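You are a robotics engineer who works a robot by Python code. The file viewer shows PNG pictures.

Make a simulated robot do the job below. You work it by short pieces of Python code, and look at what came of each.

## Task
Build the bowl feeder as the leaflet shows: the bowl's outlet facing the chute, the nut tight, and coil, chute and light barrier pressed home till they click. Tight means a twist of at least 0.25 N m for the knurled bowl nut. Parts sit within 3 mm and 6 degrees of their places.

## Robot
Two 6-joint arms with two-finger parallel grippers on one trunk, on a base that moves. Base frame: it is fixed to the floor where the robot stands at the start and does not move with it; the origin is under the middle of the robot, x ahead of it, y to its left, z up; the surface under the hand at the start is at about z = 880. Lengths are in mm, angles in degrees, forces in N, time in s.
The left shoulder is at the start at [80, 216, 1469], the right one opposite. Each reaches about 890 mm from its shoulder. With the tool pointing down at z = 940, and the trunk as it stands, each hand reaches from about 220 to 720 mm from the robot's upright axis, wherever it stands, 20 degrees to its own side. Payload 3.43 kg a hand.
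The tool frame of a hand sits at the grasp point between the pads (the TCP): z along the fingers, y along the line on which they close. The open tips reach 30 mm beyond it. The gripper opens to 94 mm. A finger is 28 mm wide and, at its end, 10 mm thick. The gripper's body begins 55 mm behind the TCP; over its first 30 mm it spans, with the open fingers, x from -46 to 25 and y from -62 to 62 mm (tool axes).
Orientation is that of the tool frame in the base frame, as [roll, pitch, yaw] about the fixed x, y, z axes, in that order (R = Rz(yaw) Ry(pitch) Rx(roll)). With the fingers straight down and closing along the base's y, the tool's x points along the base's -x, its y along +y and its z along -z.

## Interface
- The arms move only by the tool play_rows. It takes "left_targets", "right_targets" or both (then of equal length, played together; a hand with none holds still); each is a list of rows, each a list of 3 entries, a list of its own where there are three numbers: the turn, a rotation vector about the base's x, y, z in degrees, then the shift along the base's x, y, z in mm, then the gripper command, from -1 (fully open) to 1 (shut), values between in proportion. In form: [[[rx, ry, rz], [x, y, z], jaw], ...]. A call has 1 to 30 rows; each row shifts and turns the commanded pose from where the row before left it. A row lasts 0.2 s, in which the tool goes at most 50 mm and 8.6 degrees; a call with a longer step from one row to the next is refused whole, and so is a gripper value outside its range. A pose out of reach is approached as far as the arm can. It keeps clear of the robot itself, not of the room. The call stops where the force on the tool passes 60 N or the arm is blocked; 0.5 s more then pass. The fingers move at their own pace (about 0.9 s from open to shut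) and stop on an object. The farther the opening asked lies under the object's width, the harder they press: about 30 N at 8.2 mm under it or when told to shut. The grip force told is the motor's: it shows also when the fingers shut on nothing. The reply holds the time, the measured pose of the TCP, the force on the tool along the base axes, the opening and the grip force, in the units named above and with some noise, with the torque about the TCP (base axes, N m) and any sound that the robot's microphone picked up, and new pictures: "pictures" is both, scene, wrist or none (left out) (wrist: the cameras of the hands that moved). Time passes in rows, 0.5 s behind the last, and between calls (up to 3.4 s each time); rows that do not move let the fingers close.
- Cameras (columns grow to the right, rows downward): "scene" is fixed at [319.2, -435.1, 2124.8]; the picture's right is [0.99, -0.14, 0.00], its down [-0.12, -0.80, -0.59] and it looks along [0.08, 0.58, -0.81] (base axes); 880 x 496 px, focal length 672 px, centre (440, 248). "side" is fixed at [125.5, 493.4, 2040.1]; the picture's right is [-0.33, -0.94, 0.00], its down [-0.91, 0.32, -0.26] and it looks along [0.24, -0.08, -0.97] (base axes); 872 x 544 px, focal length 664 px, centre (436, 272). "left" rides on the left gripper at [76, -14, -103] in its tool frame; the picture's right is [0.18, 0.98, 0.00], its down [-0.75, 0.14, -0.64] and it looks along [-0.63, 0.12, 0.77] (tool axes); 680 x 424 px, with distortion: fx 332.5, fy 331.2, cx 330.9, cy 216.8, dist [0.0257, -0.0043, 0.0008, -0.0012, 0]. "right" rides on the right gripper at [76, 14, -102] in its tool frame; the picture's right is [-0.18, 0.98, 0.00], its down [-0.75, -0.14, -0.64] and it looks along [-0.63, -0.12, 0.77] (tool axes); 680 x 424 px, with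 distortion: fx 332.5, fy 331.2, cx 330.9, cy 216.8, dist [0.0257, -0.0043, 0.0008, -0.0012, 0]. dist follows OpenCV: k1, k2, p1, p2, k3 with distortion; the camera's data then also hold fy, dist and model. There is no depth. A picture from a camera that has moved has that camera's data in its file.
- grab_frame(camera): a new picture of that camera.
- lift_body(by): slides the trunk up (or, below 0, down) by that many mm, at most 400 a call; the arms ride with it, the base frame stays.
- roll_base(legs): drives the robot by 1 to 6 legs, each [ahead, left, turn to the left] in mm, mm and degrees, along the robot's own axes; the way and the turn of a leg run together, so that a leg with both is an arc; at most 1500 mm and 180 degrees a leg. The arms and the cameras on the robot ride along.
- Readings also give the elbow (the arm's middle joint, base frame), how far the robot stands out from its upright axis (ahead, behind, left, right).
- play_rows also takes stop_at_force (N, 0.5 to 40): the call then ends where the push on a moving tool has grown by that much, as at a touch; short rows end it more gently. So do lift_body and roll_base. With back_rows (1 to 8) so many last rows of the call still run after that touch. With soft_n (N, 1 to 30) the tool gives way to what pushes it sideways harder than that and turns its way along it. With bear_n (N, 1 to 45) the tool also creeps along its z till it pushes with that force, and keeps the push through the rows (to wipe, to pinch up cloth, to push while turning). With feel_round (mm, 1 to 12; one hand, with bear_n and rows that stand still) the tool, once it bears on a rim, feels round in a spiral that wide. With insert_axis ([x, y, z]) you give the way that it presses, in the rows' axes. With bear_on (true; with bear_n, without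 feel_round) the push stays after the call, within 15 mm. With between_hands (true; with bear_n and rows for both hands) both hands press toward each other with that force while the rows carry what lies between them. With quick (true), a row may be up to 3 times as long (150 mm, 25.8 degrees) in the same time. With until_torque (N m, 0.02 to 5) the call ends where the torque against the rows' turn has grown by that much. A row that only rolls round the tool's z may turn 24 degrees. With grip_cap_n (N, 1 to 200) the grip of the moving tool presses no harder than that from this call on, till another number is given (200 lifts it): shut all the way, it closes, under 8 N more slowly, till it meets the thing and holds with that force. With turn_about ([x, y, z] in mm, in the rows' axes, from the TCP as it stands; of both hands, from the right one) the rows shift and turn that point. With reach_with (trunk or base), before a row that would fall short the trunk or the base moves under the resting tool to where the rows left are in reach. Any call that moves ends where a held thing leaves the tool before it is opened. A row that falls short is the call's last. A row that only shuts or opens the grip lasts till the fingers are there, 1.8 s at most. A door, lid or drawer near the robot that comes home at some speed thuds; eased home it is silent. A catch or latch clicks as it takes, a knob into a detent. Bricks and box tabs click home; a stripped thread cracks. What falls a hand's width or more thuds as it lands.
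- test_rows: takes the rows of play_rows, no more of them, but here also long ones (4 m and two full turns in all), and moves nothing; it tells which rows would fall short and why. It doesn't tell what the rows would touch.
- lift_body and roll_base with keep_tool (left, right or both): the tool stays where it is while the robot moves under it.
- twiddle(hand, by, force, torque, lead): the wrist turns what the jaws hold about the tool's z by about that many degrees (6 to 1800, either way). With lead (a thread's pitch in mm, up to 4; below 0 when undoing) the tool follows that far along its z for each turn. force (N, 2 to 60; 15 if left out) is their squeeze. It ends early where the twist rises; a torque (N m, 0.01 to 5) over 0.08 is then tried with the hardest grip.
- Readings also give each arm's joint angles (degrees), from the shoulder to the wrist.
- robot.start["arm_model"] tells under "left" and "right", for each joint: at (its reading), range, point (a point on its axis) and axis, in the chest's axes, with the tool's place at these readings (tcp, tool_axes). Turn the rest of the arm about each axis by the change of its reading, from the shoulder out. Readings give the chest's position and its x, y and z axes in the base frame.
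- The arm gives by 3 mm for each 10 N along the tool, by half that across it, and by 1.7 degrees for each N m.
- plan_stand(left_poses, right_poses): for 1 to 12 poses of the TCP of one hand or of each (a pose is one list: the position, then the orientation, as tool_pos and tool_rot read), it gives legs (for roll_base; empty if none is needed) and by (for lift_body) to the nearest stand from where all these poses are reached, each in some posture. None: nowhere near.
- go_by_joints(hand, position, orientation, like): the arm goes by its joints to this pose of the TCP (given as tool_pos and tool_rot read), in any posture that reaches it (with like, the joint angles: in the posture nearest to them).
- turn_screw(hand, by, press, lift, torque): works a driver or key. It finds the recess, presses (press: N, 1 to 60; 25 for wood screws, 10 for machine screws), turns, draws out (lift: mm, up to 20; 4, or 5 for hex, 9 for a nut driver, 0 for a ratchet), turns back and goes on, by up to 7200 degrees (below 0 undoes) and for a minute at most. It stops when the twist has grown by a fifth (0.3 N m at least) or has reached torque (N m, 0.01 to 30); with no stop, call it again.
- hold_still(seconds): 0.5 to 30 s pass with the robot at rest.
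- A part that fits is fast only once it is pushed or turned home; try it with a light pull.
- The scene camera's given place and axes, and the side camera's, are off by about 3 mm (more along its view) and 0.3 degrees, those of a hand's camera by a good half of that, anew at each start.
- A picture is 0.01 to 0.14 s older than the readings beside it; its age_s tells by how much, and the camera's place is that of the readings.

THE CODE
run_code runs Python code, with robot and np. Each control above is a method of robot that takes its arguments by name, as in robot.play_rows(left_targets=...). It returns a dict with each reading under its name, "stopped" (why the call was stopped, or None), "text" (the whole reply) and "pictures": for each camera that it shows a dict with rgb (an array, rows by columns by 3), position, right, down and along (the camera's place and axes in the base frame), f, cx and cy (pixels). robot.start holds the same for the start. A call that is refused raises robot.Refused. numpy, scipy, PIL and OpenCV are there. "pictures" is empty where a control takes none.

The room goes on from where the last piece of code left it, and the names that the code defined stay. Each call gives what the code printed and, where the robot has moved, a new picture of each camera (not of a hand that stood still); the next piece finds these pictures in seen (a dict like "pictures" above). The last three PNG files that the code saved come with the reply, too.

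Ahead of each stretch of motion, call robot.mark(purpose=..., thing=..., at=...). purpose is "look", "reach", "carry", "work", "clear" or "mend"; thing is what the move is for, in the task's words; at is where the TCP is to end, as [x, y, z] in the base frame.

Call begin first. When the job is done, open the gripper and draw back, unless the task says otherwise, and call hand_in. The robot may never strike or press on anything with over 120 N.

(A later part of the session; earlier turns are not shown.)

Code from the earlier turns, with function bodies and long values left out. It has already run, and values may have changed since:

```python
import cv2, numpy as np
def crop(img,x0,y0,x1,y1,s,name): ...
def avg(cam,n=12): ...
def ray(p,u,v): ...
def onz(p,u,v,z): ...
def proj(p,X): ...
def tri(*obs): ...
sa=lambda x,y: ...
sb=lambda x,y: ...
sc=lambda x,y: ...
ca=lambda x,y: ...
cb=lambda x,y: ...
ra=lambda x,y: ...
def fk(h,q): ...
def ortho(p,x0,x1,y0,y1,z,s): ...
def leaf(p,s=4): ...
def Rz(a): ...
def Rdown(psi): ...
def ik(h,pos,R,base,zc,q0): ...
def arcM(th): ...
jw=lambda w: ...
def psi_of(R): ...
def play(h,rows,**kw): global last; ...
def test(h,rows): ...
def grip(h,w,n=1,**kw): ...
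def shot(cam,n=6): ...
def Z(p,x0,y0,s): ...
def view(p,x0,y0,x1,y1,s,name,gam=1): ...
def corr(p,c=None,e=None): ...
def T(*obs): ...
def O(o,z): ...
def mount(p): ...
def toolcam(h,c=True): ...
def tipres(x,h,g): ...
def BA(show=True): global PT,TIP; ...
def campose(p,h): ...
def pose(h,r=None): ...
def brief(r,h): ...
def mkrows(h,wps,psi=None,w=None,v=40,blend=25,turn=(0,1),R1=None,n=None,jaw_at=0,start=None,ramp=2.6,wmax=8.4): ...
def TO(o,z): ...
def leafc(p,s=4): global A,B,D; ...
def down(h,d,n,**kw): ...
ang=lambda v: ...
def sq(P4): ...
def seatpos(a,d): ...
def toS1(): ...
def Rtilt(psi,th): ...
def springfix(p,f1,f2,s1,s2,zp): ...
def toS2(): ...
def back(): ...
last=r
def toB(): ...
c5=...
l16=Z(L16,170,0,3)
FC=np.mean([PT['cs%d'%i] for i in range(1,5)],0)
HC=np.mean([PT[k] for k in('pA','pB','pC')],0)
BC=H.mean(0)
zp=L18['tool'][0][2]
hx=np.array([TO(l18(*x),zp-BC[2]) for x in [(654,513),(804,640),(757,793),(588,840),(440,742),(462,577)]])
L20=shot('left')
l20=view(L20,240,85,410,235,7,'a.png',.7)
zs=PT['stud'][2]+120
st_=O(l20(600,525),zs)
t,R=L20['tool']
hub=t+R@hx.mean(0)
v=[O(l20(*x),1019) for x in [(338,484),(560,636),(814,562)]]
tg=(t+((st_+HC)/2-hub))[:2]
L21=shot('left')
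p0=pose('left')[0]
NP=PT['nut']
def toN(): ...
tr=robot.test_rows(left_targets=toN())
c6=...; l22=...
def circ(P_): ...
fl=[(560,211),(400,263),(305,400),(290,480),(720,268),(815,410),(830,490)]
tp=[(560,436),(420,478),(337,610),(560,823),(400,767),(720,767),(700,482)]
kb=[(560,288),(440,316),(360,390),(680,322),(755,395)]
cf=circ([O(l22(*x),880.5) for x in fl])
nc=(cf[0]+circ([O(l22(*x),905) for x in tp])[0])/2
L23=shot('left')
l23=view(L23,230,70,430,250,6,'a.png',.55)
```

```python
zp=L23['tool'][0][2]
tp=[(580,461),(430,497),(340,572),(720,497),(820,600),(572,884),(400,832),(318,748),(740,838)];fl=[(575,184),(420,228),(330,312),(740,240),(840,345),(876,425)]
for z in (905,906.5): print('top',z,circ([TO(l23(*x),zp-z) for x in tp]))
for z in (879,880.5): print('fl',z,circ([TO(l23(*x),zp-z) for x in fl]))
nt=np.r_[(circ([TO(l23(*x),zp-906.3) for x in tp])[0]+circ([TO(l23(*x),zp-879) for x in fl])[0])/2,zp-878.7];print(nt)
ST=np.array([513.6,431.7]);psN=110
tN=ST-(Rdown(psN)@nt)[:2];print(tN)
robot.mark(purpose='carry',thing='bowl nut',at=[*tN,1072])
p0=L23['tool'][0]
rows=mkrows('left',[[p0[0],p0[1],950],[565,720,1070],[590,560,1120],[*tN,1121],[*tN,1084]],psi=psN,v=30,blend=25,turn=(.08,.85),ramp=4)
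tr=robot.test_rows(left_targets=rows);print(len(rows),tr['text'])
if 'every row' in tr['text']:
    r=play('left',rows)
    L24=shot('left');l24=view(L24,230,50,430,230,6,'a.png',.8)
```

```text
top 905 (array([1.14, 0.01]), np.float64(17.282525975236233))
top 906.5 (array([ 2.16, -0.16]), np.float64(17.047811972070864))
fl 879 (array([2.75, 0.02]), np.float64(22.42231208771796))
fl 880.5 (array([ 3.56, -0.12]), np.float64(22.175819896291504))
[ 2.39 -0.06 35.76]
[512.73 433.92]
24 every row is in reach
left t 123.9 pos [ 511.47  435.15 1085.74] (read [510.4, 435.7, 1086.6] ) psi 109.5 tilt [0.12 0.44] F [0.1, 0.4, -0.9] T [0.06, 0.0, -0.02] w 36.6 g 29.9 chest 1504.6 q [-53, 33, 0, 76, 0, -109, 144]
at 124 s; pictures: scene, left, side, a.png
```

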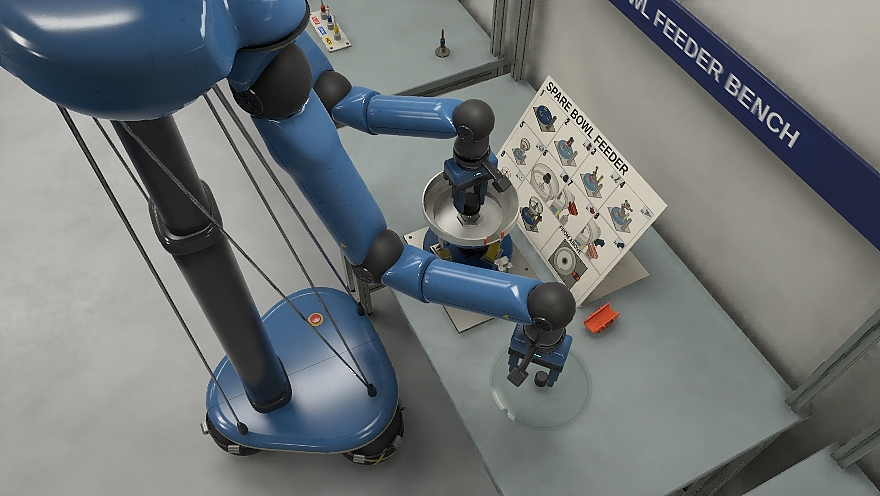

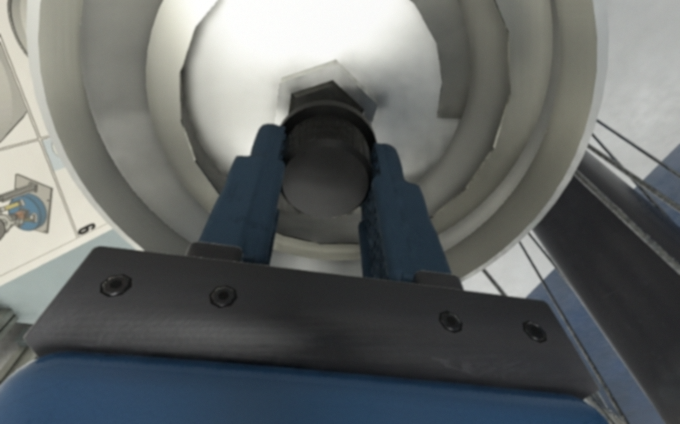

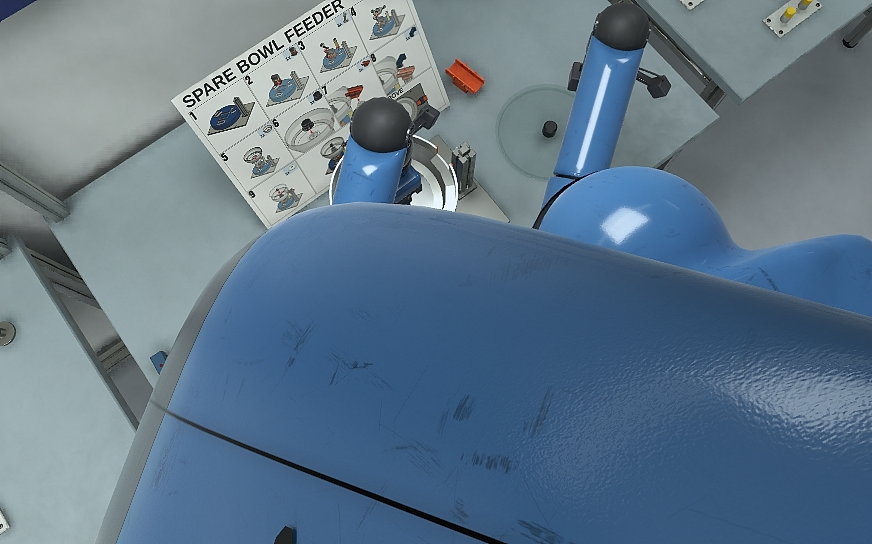

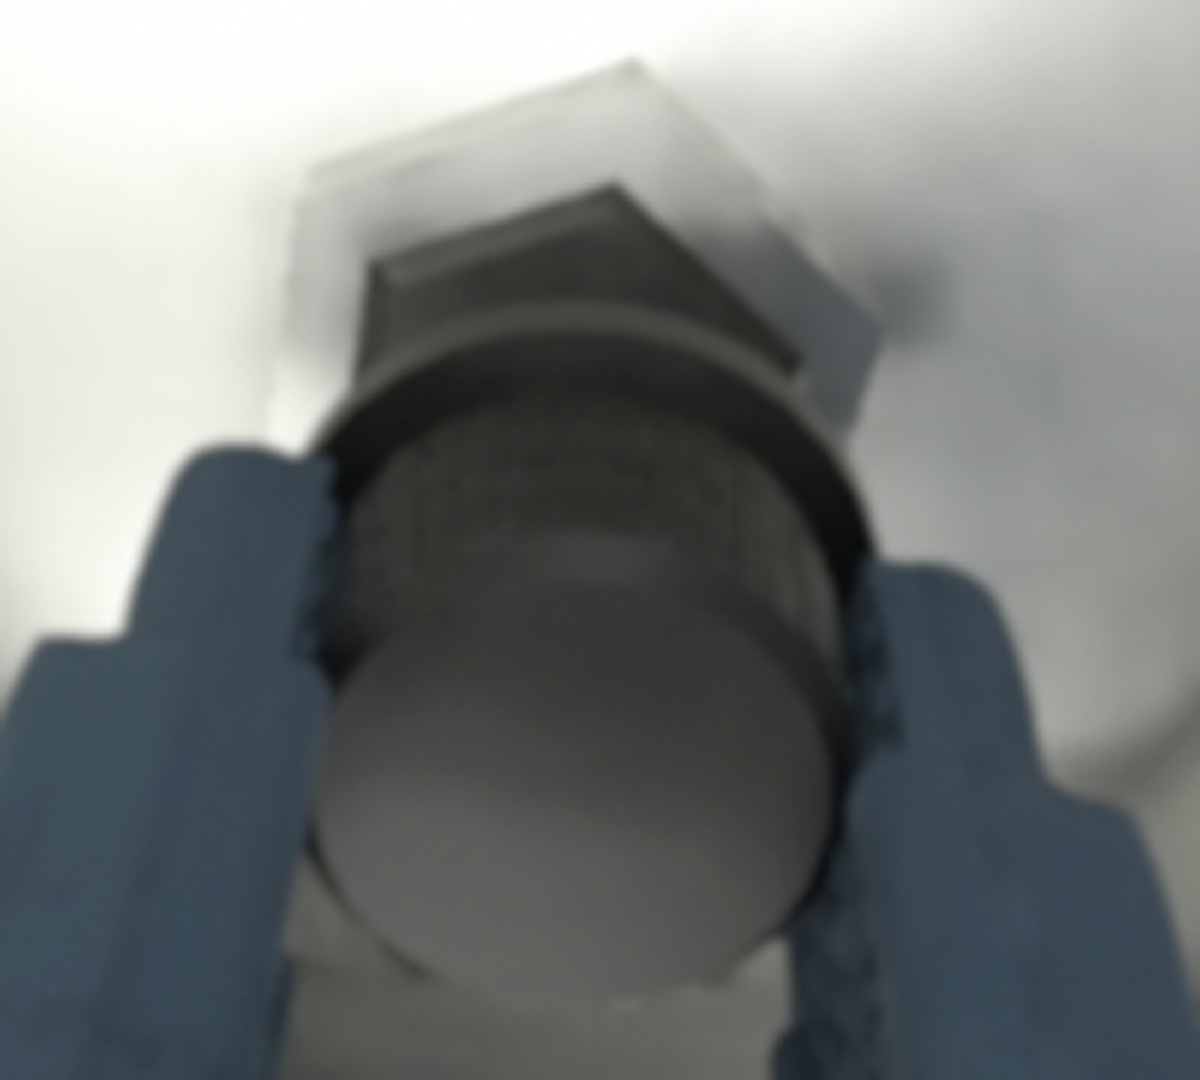

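```python
v=np.array([O(l24(*x),BC[2]+130) for x in [(370,262),(616,179),(806,358)]]);print(v)
cs=[v[i]-Rz(a)@[21.2,0,0] for i,a in enumerate((-12,-72,-132))];print(cs)
hc=np.mean(cs,0)[:2];ST=(hc*2+ST)/3;print(ST)
tN=ST-(Rdown(psN)@nt)[:2];print(tN)
r=play('left',mkrows('left',[[*tN,1079],[*tN,1062]],psi=psN,v=2.5,blend=3,ramp=1.3),stop_at_force=5)
t,R=pose('left');print('nut bottom',t+R@nt)
L25=shot('left');l25=view(L25,230,50,430,230,5,'a.png',.8)
```

```text
[[ 535.32  427.19 1024.63]
 [ 521.55  411.56 1024.63]
 [ 500.62  415.99 1024.63]]
[array([ 514.59,  431.59, 1024.63]), array([ 515.  ,  431.73, 1024.63]), array([ 514.8 ,  431.74, 1024.63])]
[514.4  431.69]
[513.53 433.91]
left t 126.5 pos [ 513.46  433.45 1065.87] (read [513.0, 432.7, 1066.9] ) psi 109.9 tilt [-0.14  0.06] F [0.4, 0.2, -1.7] T [0.01, -0.01, -0.02] w 36.6 g 30.1 chest 1504.6 q [-52, 33, 0, 73, 0, -106, 145]
   STOP: stopped in row 11 (left hand): the force on the tool changed by as much as was asked; the commanded pose now lies on the row's line, as far along as the tool got {'stopped in row 11 (left hand)': "the force on the tool changed by as much as was asked; the commanded pose now lies on the row's line, as far along as the tool got"}
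nut bottom [ 514.23  431.27 1030.1 ]
at 127 s; pictures: scene, left, side, a.png
```

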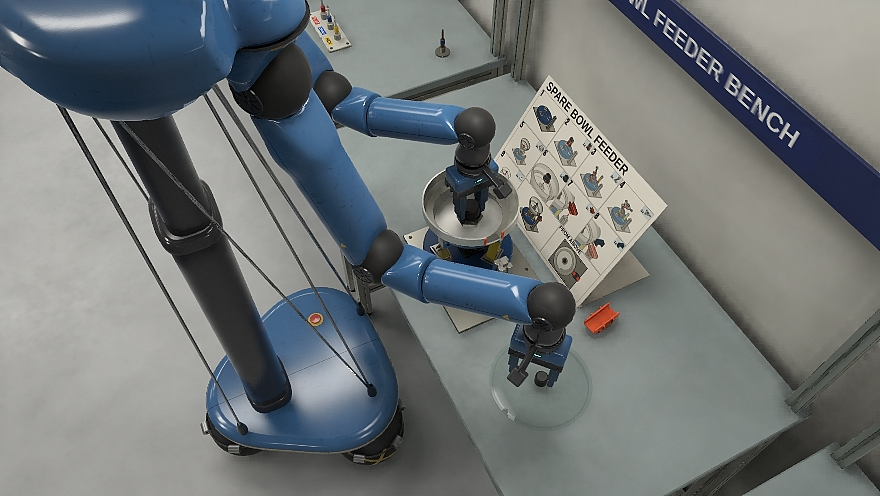

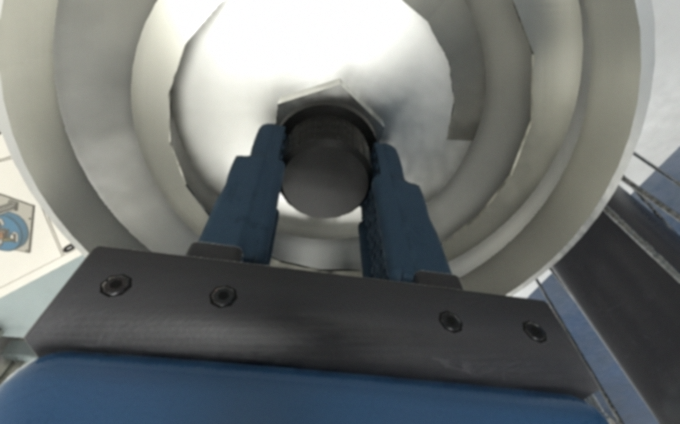

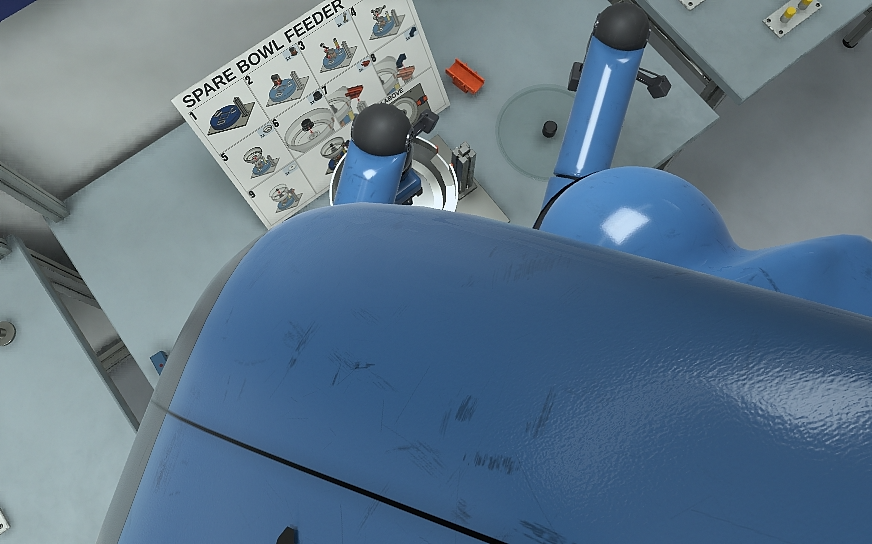

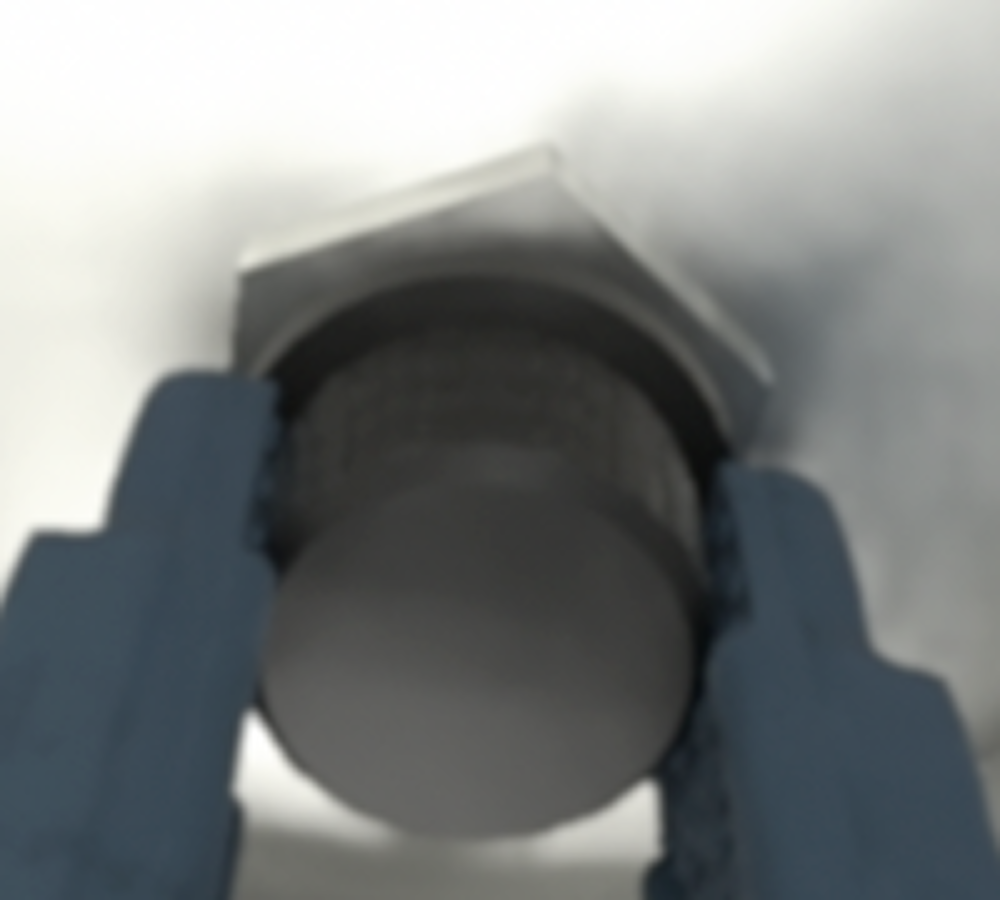

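```python
robot.mark(purpose='work',thing='bowl nut',at=[*ST,1060.5])
t,R=pose('left');ta=(R@[nt[0],nt[1],0]).tolist()
try:
    r=play('left',[[[0,0,-a],[0,0,0],1] for a in [8,14]+[20]*13+[12,6]],turn_about=ta,bear_n=4,until_torque=0.3)
except robot.Refused as e: print('refused',e)
t,R=pose('left');print('nut bottom',t+R@nt)
```

```text
left t 130.6 pos [ 512.24  432.8  1065.27] (read [511.4, 430.6, 1066.2] ) psi 170.1 tilt [ 0.1  -0.02] F [1.7, -0.4, 3.2] T [0.04, 0.04, 0.06] w 36.6 g 29.8 chest 1505.2 q [-53, 33, 0, 73, 0, -106, -155]
nut bottom [ 514.66  432.43 1029.51]
at 131 s; pictures: scene, left, side
```

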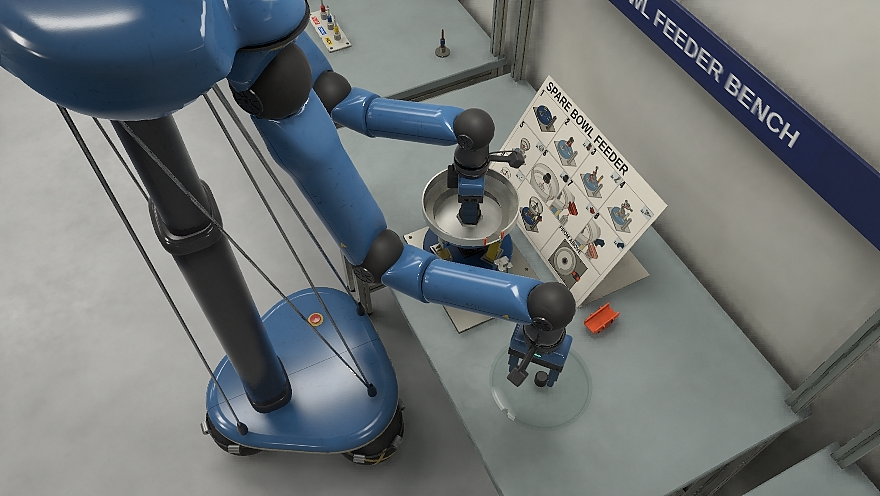

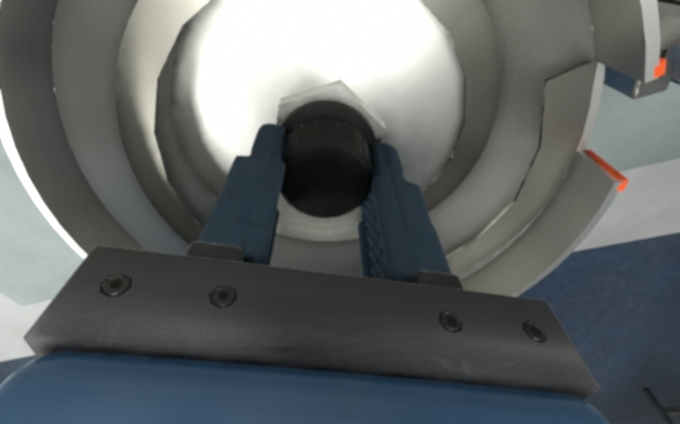

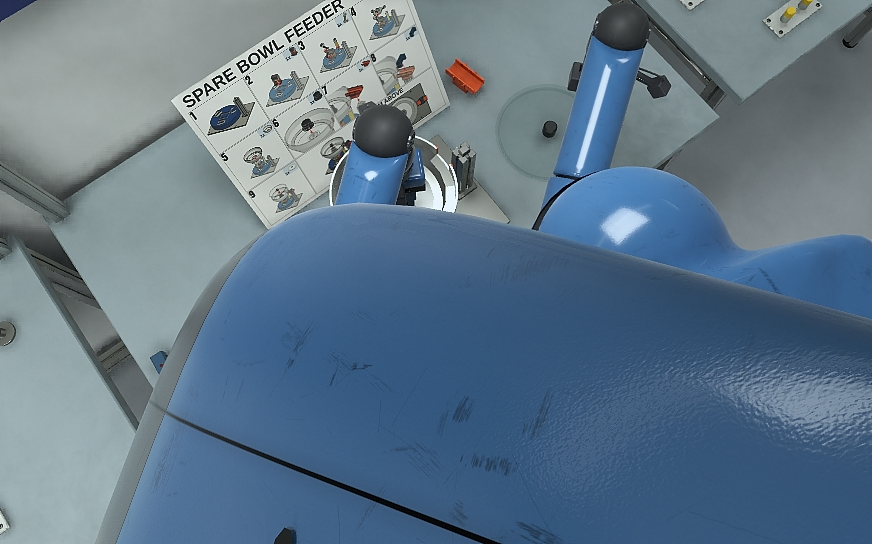

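```python
ST=np.array([514.4,431.8]);PROF=[9,16]+[22]*12+[17,9]
def stroke(tq=0.3):
    t,R=pose('left');j=jw(45)
    d=np.r_[ST-t[:2],0]
    if np.linalg.norm(d)<.8: d*=0
    rows=[[[0,0,0],[0,0,0],j],[[0,0,4],d.tolist(),j]]+[[[0,0,a],[0,0,0],j] for a in [9,16]+[22]*12+[15,7]]+[[[0,0,0],[0,0,0],1]]
    r=play('left',rows)
    if r['stopped']: return r
    return play('left',[[[0,0,-a],[0,0,0],1] for a in PROF],bear_n=3,until_torque=tq)
r=stroke()
L26=shot('left');l26=view(L26,230,50,430,230,4,'a.png',.8)
```

```text
left t 135.5 pos [ 515.83  431.41 1063.18] (read [512.5, 431.2, 1063.4] ) psi 125.4 tilt [-0.08 -0.1 ] F [1.5, 1.9, 0.5] T [0.03, -0.02, 0.04] w 44.8 g 26.3 chest 1505.2 q [-53, 33, 0, 72, 0, -105, 160]
left t 139.6 pos [ 514.54  430.62 1061.39] (read [514.6, 430.5, 1062.1] ) psi 170.2 tilt [0.16 0.05] F [1.2, 3.2, 2.4] T [0.04, 0.01, 0.07] w 44.7 g 25.5 chest 1505.2 q [-53, 33, 0, 72, 0, -104, -155]
at 140 s; pictures: scene, left, side, a.png
```

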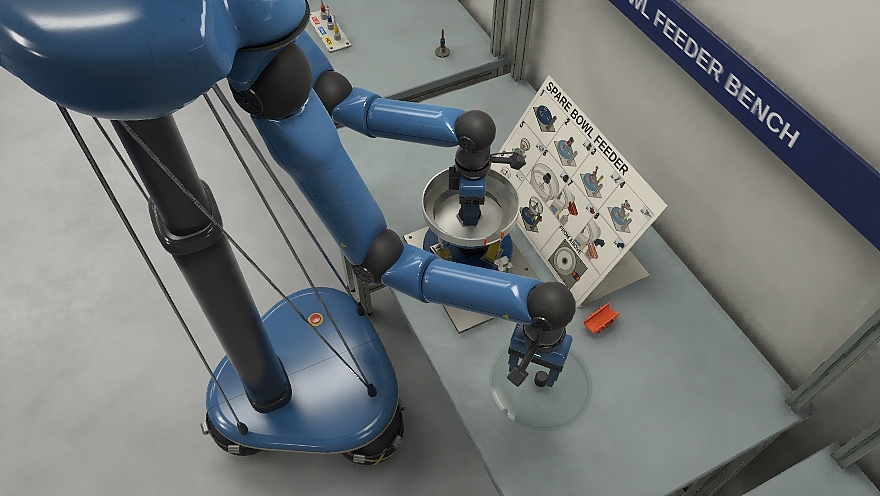

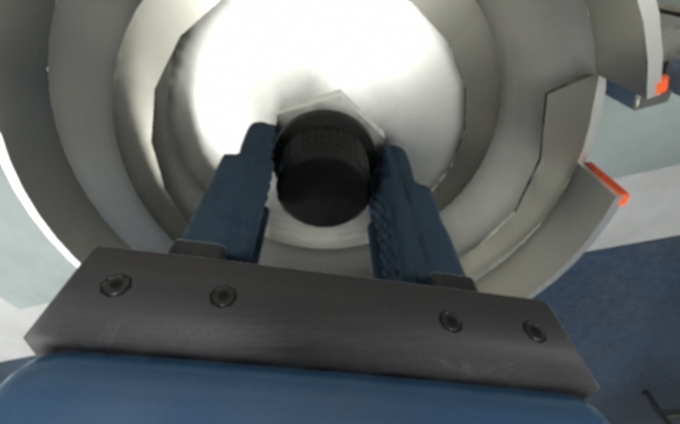

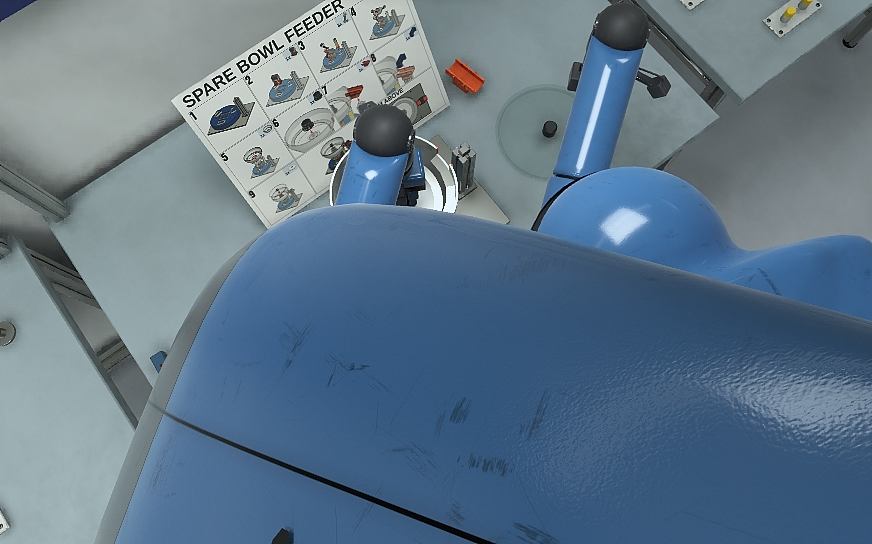

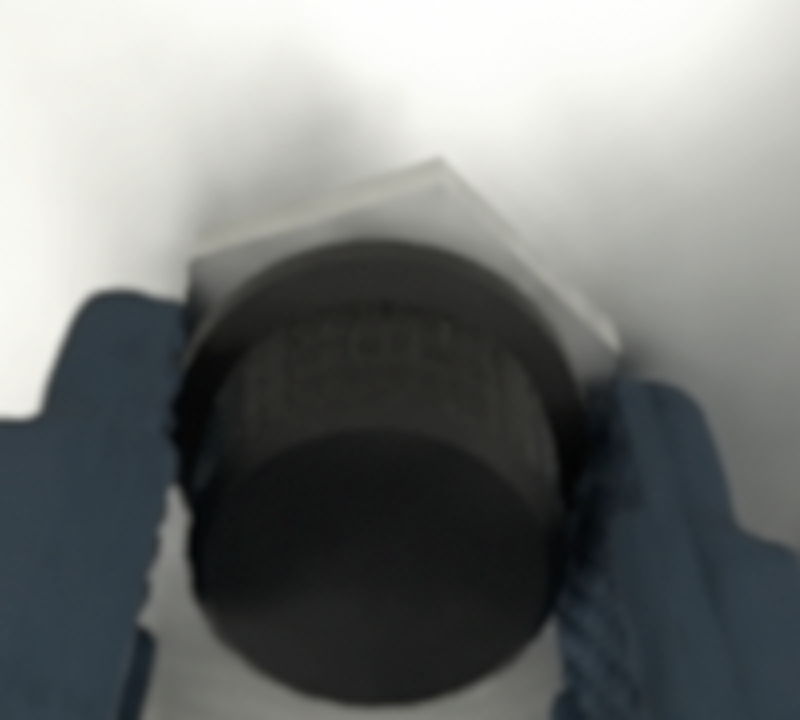

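```python
def stroke(z,tq=0.3):
    t,R=pose('left');j=jw(52 if last['left_width']>42 else 46)
    fz=last['left_contact_force'][2];d=np.r_[(ST-t[:2])*0,z-t[2]+.55*max(fz,0)]
    back=160-last['left_joint angles'][6];pr=np.array([9,16]+[22]*max(int(np.ceil((back-51)/22)),0)+[15,7.]);pr*=(back-4)/pr.sum()
    rows=[[[0,0,0],[0,0,0],j],[[0,0,4],d.tolist(),j]]+[[[0,0,float(a)],[0,0,0],j] for a in pr]+[[[0,0,0],[0,0,0],1]]
    r=play('left',rows)
    if r['stopped']: return r
    return play('left',[[[0,0,-a],[0,0,0],1] for a in PROF],bear_n=3,until_torque=tq)
def nutz(p):
    g=p['rgb'].astype(float).mean(2)[:,318:332].mean(1);i=195+np.argmax(np.diff(g[195:240]));o=(p,324.5,i+.5)
    d=Rz(psi_of(p['tool'][1]))[:2,0];zs=np.arange(1045,1065,.1)
    return zs[np.argmin([abs((O(o,z)[:2]-ST)@d-17) for z in zs])]
print('nut top',nutz(L25),nutz(L26))
r=stroke(1066.5)
L27=shot('left');l27=view(L27,230,50,430,230,4,'a.png',.8);print(nutz(L27))
```

```text
nut top 1057.2999999999888 1056.09999999999
left t 145.5 pos [ 515.17  430.19 1065.89] (read [513.8, 429.6, 1067.1] ) psi 125.1 tilt [-0.13 -0.14] F [2.0, 0.6, 1.5] T [0.01, -0.01, 0.01] w 37.1 g 29.4 chest 1505.2 q [-53, 33, 0, 72, 0, -106, 160]
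left t 149.7 pos [ 515.48  430.87 1065.81] (read [514.6, 431.1, 1066.5] ) psi 170.0 tilt [0.07 0.22] F [2.9, 0.6, 0.9] T [0.26, -0.04, 0.05] w 37.1 g 29.8 chest 1505.2 q [-53, 33, 0, 72, 0, -105, -155]
1054.799999999991
at 150 s; pictures: scene, left, side, a.png
```

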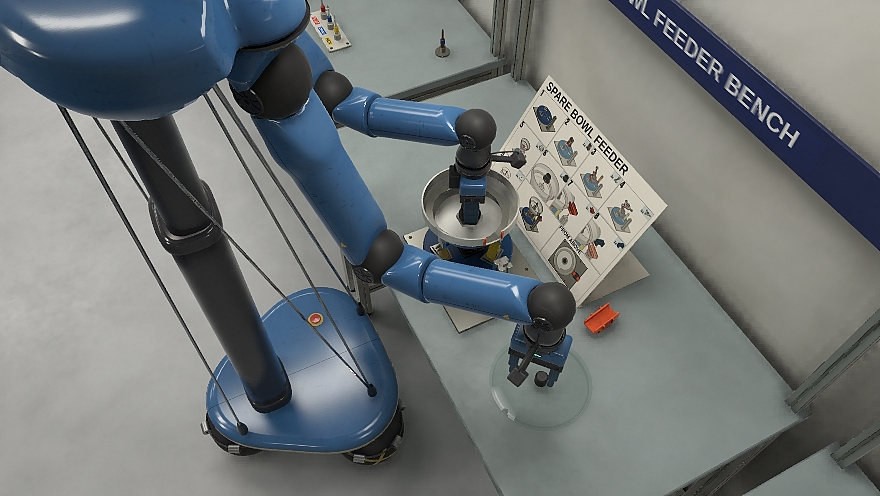

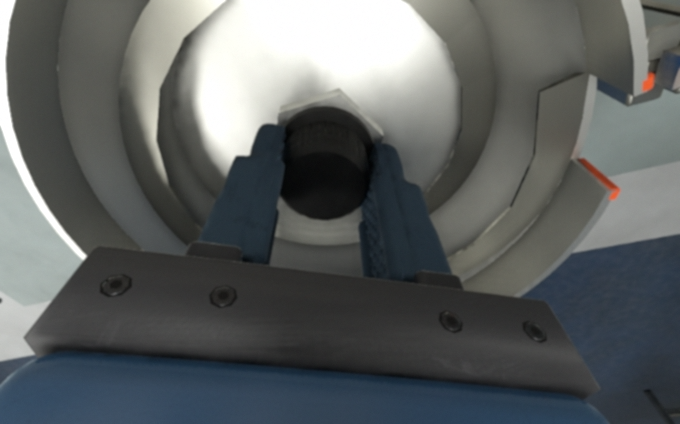

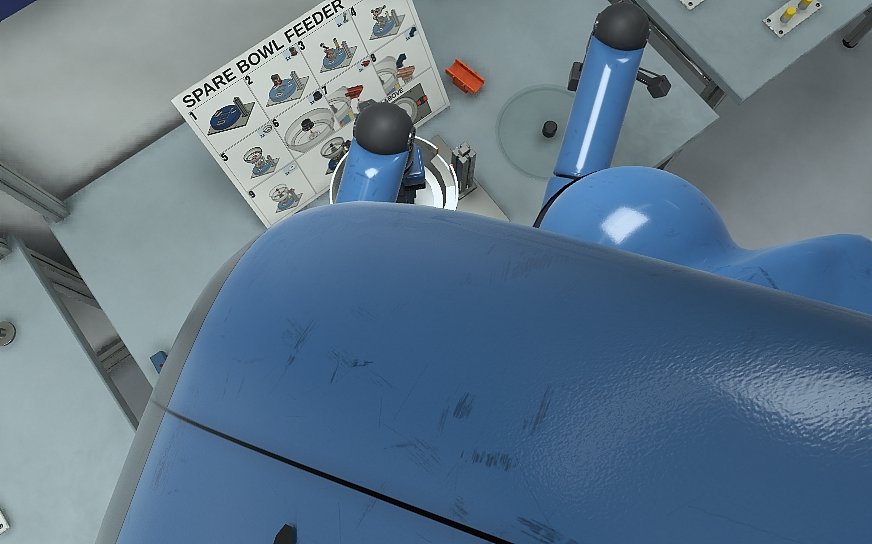

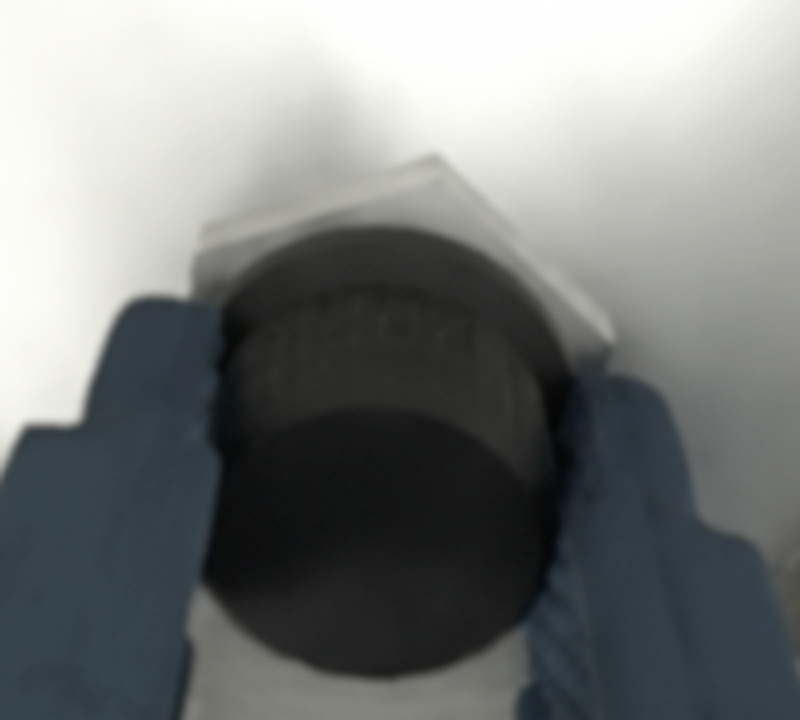

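```python
for z in (1065,1064):
    r=stroke(z)
    L28=shot('left');print('nut top',nutz(L28))
    if r['stopped']: break
l28=view(L28,230,50,430,230,4,'a.png',.8)
```

```text
left t 155.1 pos [ 514.66  431.26 1063.05] (read [513.7, 430.5, 1064.4] ) psi 125.2 tilt [-0.09  0.17] F [2.5, 0.1, 0.1] T [-0.02, -0.05, -0.03] w 36.7 g 29.9 chest 1506.0 q [-53, 33, 0, 72, 0, -105, 160]
left t 159.2 pos [ 515.13  432.11 1062.62] (read [514.3, 430.5, 1062.4] ) psi 169.7 tilt [-0.24 -0.07] F [2.0, 2.3, 0.4] T [0.0, 0.04, 0.05] w 36.7 g 29.9 chest 1506.0 q [-53, 33, 0, 72, 0, -105, -155]
nut top 1053.0999999999926
left t 164.8 pos [ 514.43  431.89 1062.67] (read [514.1, 430.1, 1062.9] ) psi 125.1 tilt [-0.15  0.03] F [1.5, 0.6, 0.2] T [0.02, 0.03, 0.04] w 37.3 g 29.5 chest 1506.0 q [-53, 33, 0, 72, 0, -105, 160]
left t 169.0 pos [ 513.89  431.03 1060.83] (read [513.3, 431.1, 1062.1] ) psi 169.8 tilt [-0.1  -0.27] F [2.8, -0.2, 0.4] T [-0.01, -0.01, 0.07] w 37.3 g 30.0 chest 1506.0 q [-52, 33, 0, 72, 0, -105, -155]
nut top 1052.4999999999932
at 169 s; pictures: scene, left, side, a.png
```

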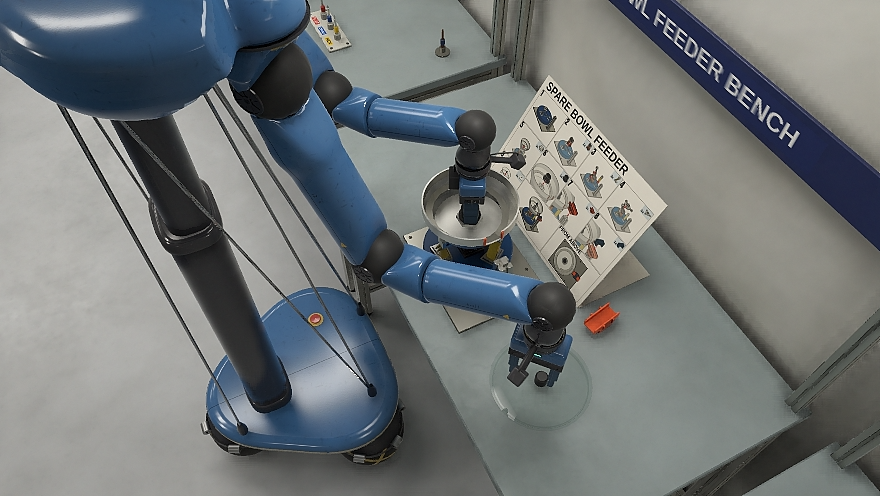

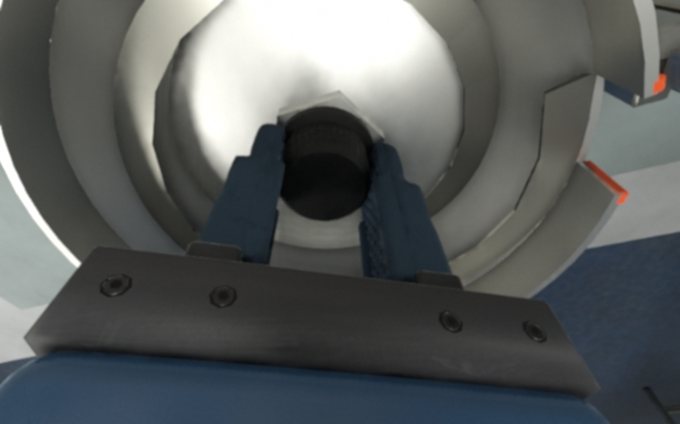

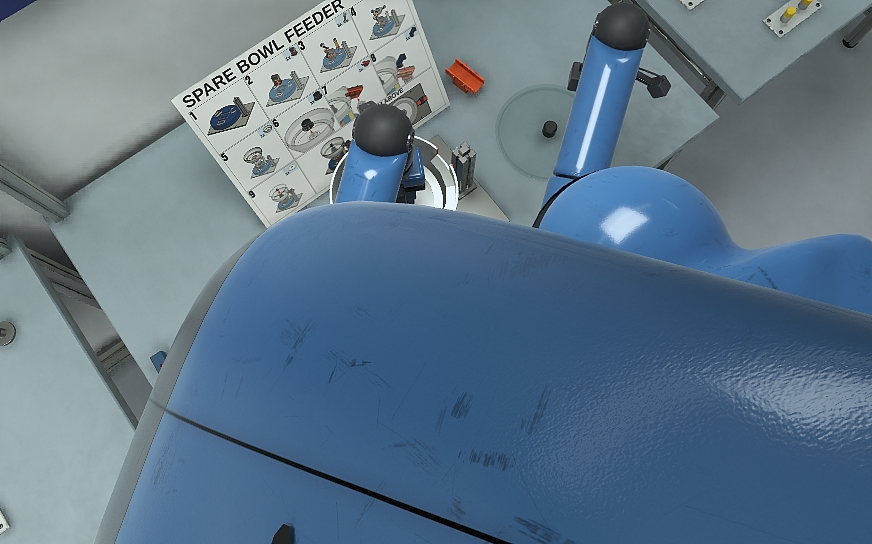

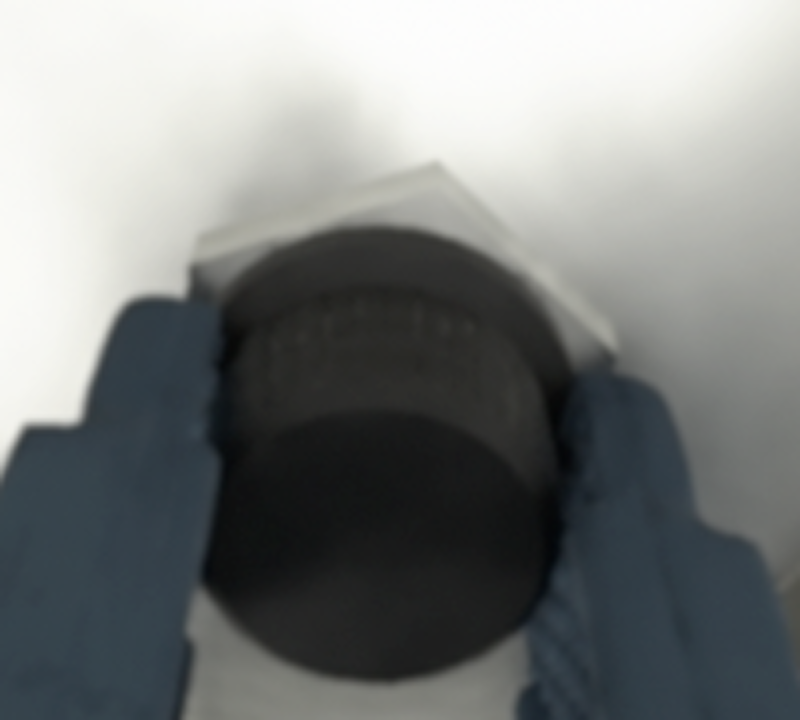

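```python
PROF=[5]+[10.5]*29
r=stroke(1063,tq=0.33)
print(r['left_torque'])
```

```text
left t 174.8 pos [ 514.51  431.38 1063.93] (read [513.0, 432.7, 1063.4] ) psi 125.2 tilt [-0.23  0.02] F [1.7, 2.0, -0.6] T [0.0, -0.02, 0.0] w 36.7 g 29.5 chest 1506.0 q [-53, 33, 0, 72, 0, -105, 160]
left t 176.0 pos [ 513.69  429.43 1063.57] (read [512.8, 428.7, 1064.9] ) psi 108.4 tilt [-0.35  0.2 ] F [0.6, 0.8, 2.6] T [0.07, 0.15, -0.13] w 36.7 g 29.9 chest 1506.6 q [-53, 33, 0, 71, 0, -105, 144]
   STOP: stopped in row 4 (left hand): the torque grew by the amount asked; the commanded pose is now the measured one {'stopped in row 4 (left hand)': 'the torque grew by the amount asked; the commanded pose is now the measured one'}
[0.07, 0.15, -0.13]
at 176 s; pictures: scene, left, side
```

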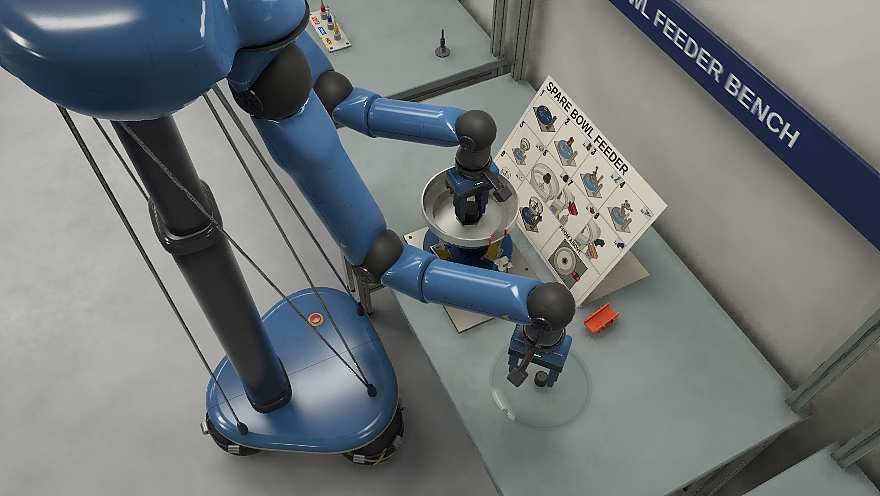

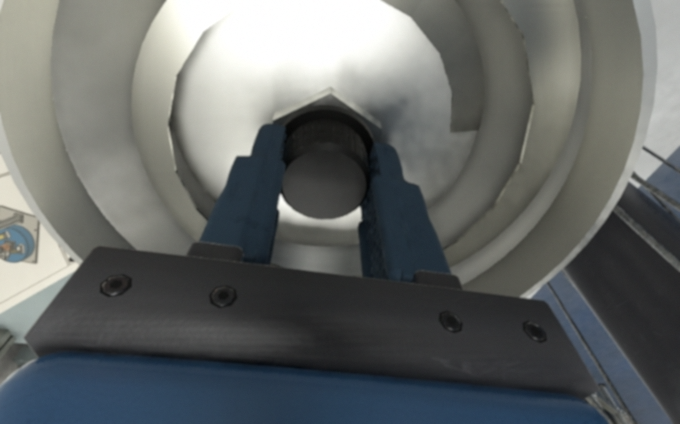

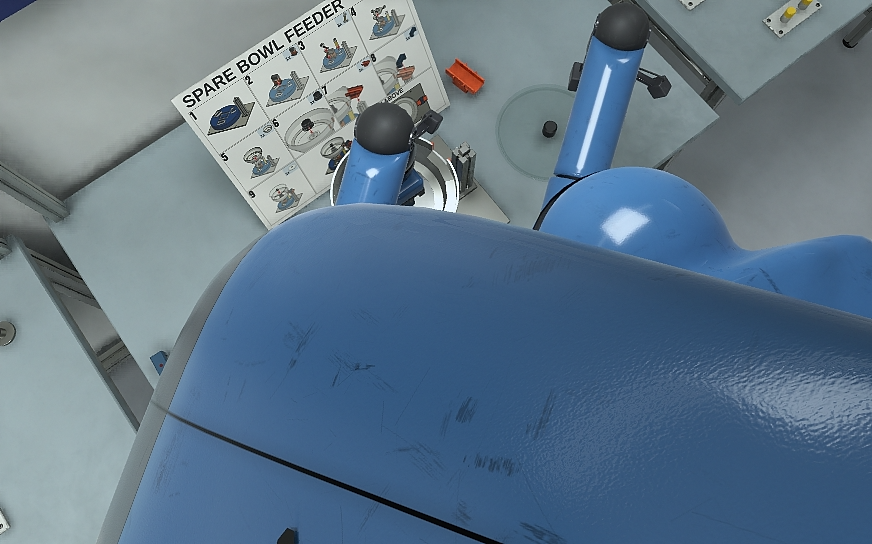

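```python
L29=shot('left');l29=view(L29,230,50,430,230,5,'a.png',.8)
C7=shot('scene',8);c7=view(C7,405,155,545,295,6,'b.png')
S3=shot('side',6)
```

```text
at 176 s; pictures: a.png, b.png
```

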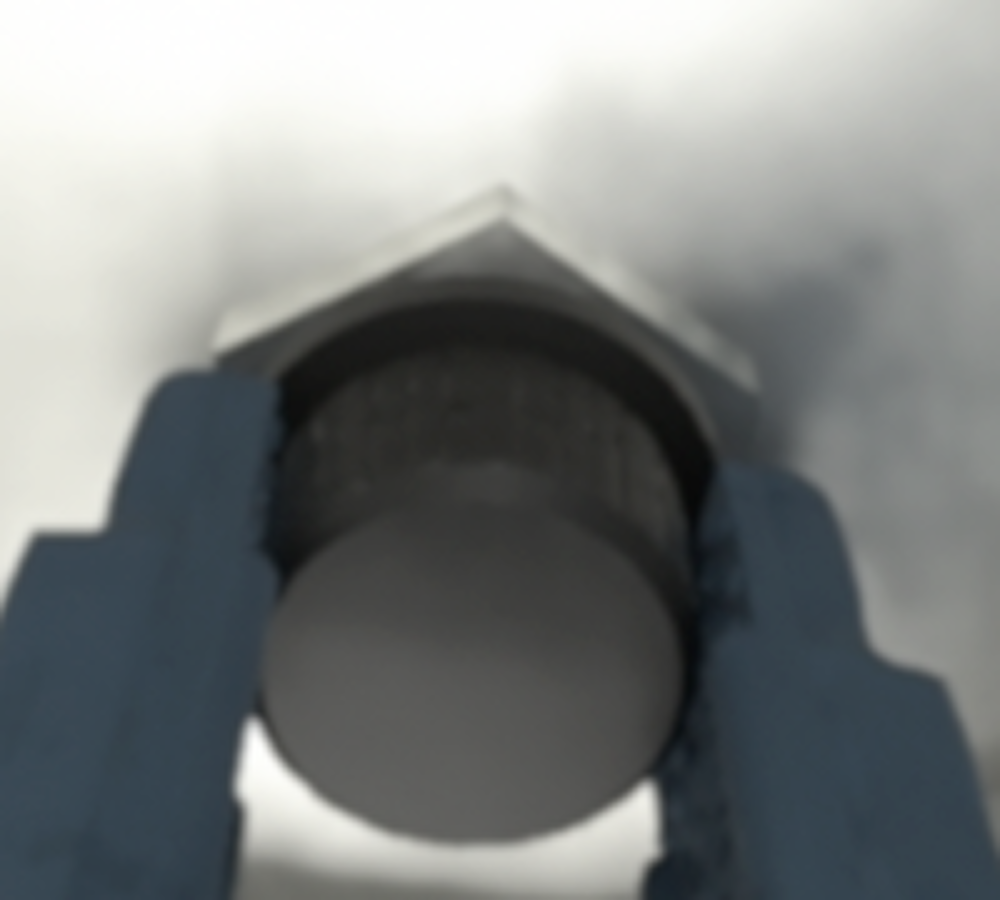

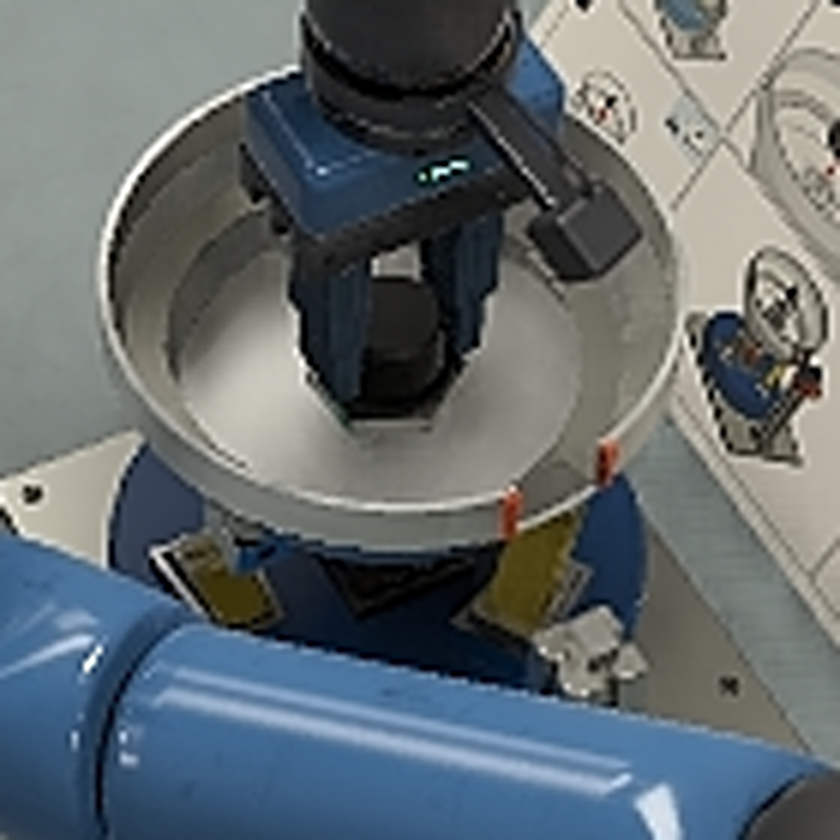

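```python
for c_,m in ((c6,[(483,518),(585,478)]),(c7,[(511,512),(606,462)])):
    print([round(ang(O(c_(*x),1063)-FC),1) for x in m])
r=play('left',[[[0,0,-a],[0,0,0],1] for a in [1,1.3,1.3,1.2,.8,0,0]])
C8=shot('scene',6);c8_=view(C8,405,155,545,295,6,'a.png')
r=play('left',[[[0,0,0],[0,0,0],1]]*4+[[[0,0,-.7],[0,0,0],1]]*16,bear_n=15,until_torque=0.42)
C9=shot('scene',6);c9=view(C9,405,155,545,295,6,'b.png')
```

```text
[np.float64(-82.7), np.float64(-60.8)]
[np.float64(-77.2), np.float64(-55.2)]
left t 177.5 pos [ 514.24  429.72 1062.3 ] (read [513.9, 430.4, 1063.7] ) psi 103.0 tilt [-0.33  0.1 ] F [0.65, 1.47, 0.79] T [0.05, 0.04, -0.03] w 36.7 g 30.2 chest 1506.0 q [-53, 33, 0, 72, 0, -105, 138]
left t 179.8 pos [ 514.93  431.08 1063.56] (read [513.3, 429.7, 1064.9] ) psi 101.8 tilt [-0.13 -0.17] F [-1.1, 2.8, 1.1] T [-0.1, -0.02, 0.04] w 36.7 g 30.1 chest 1505.8 q [-53, 33, 0, 72, 0, -105, 137]
   STOP: stopped in row 8 (left hand): the torque grew by the amount asked; the commanded pose is now the measured one {'stopped in row 8 (left hand)': 'the torque grew by the amount asked; the commanded pose is now the measured one'}
at 180 s; pictures: scene, left, side, a.png, b.png
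```

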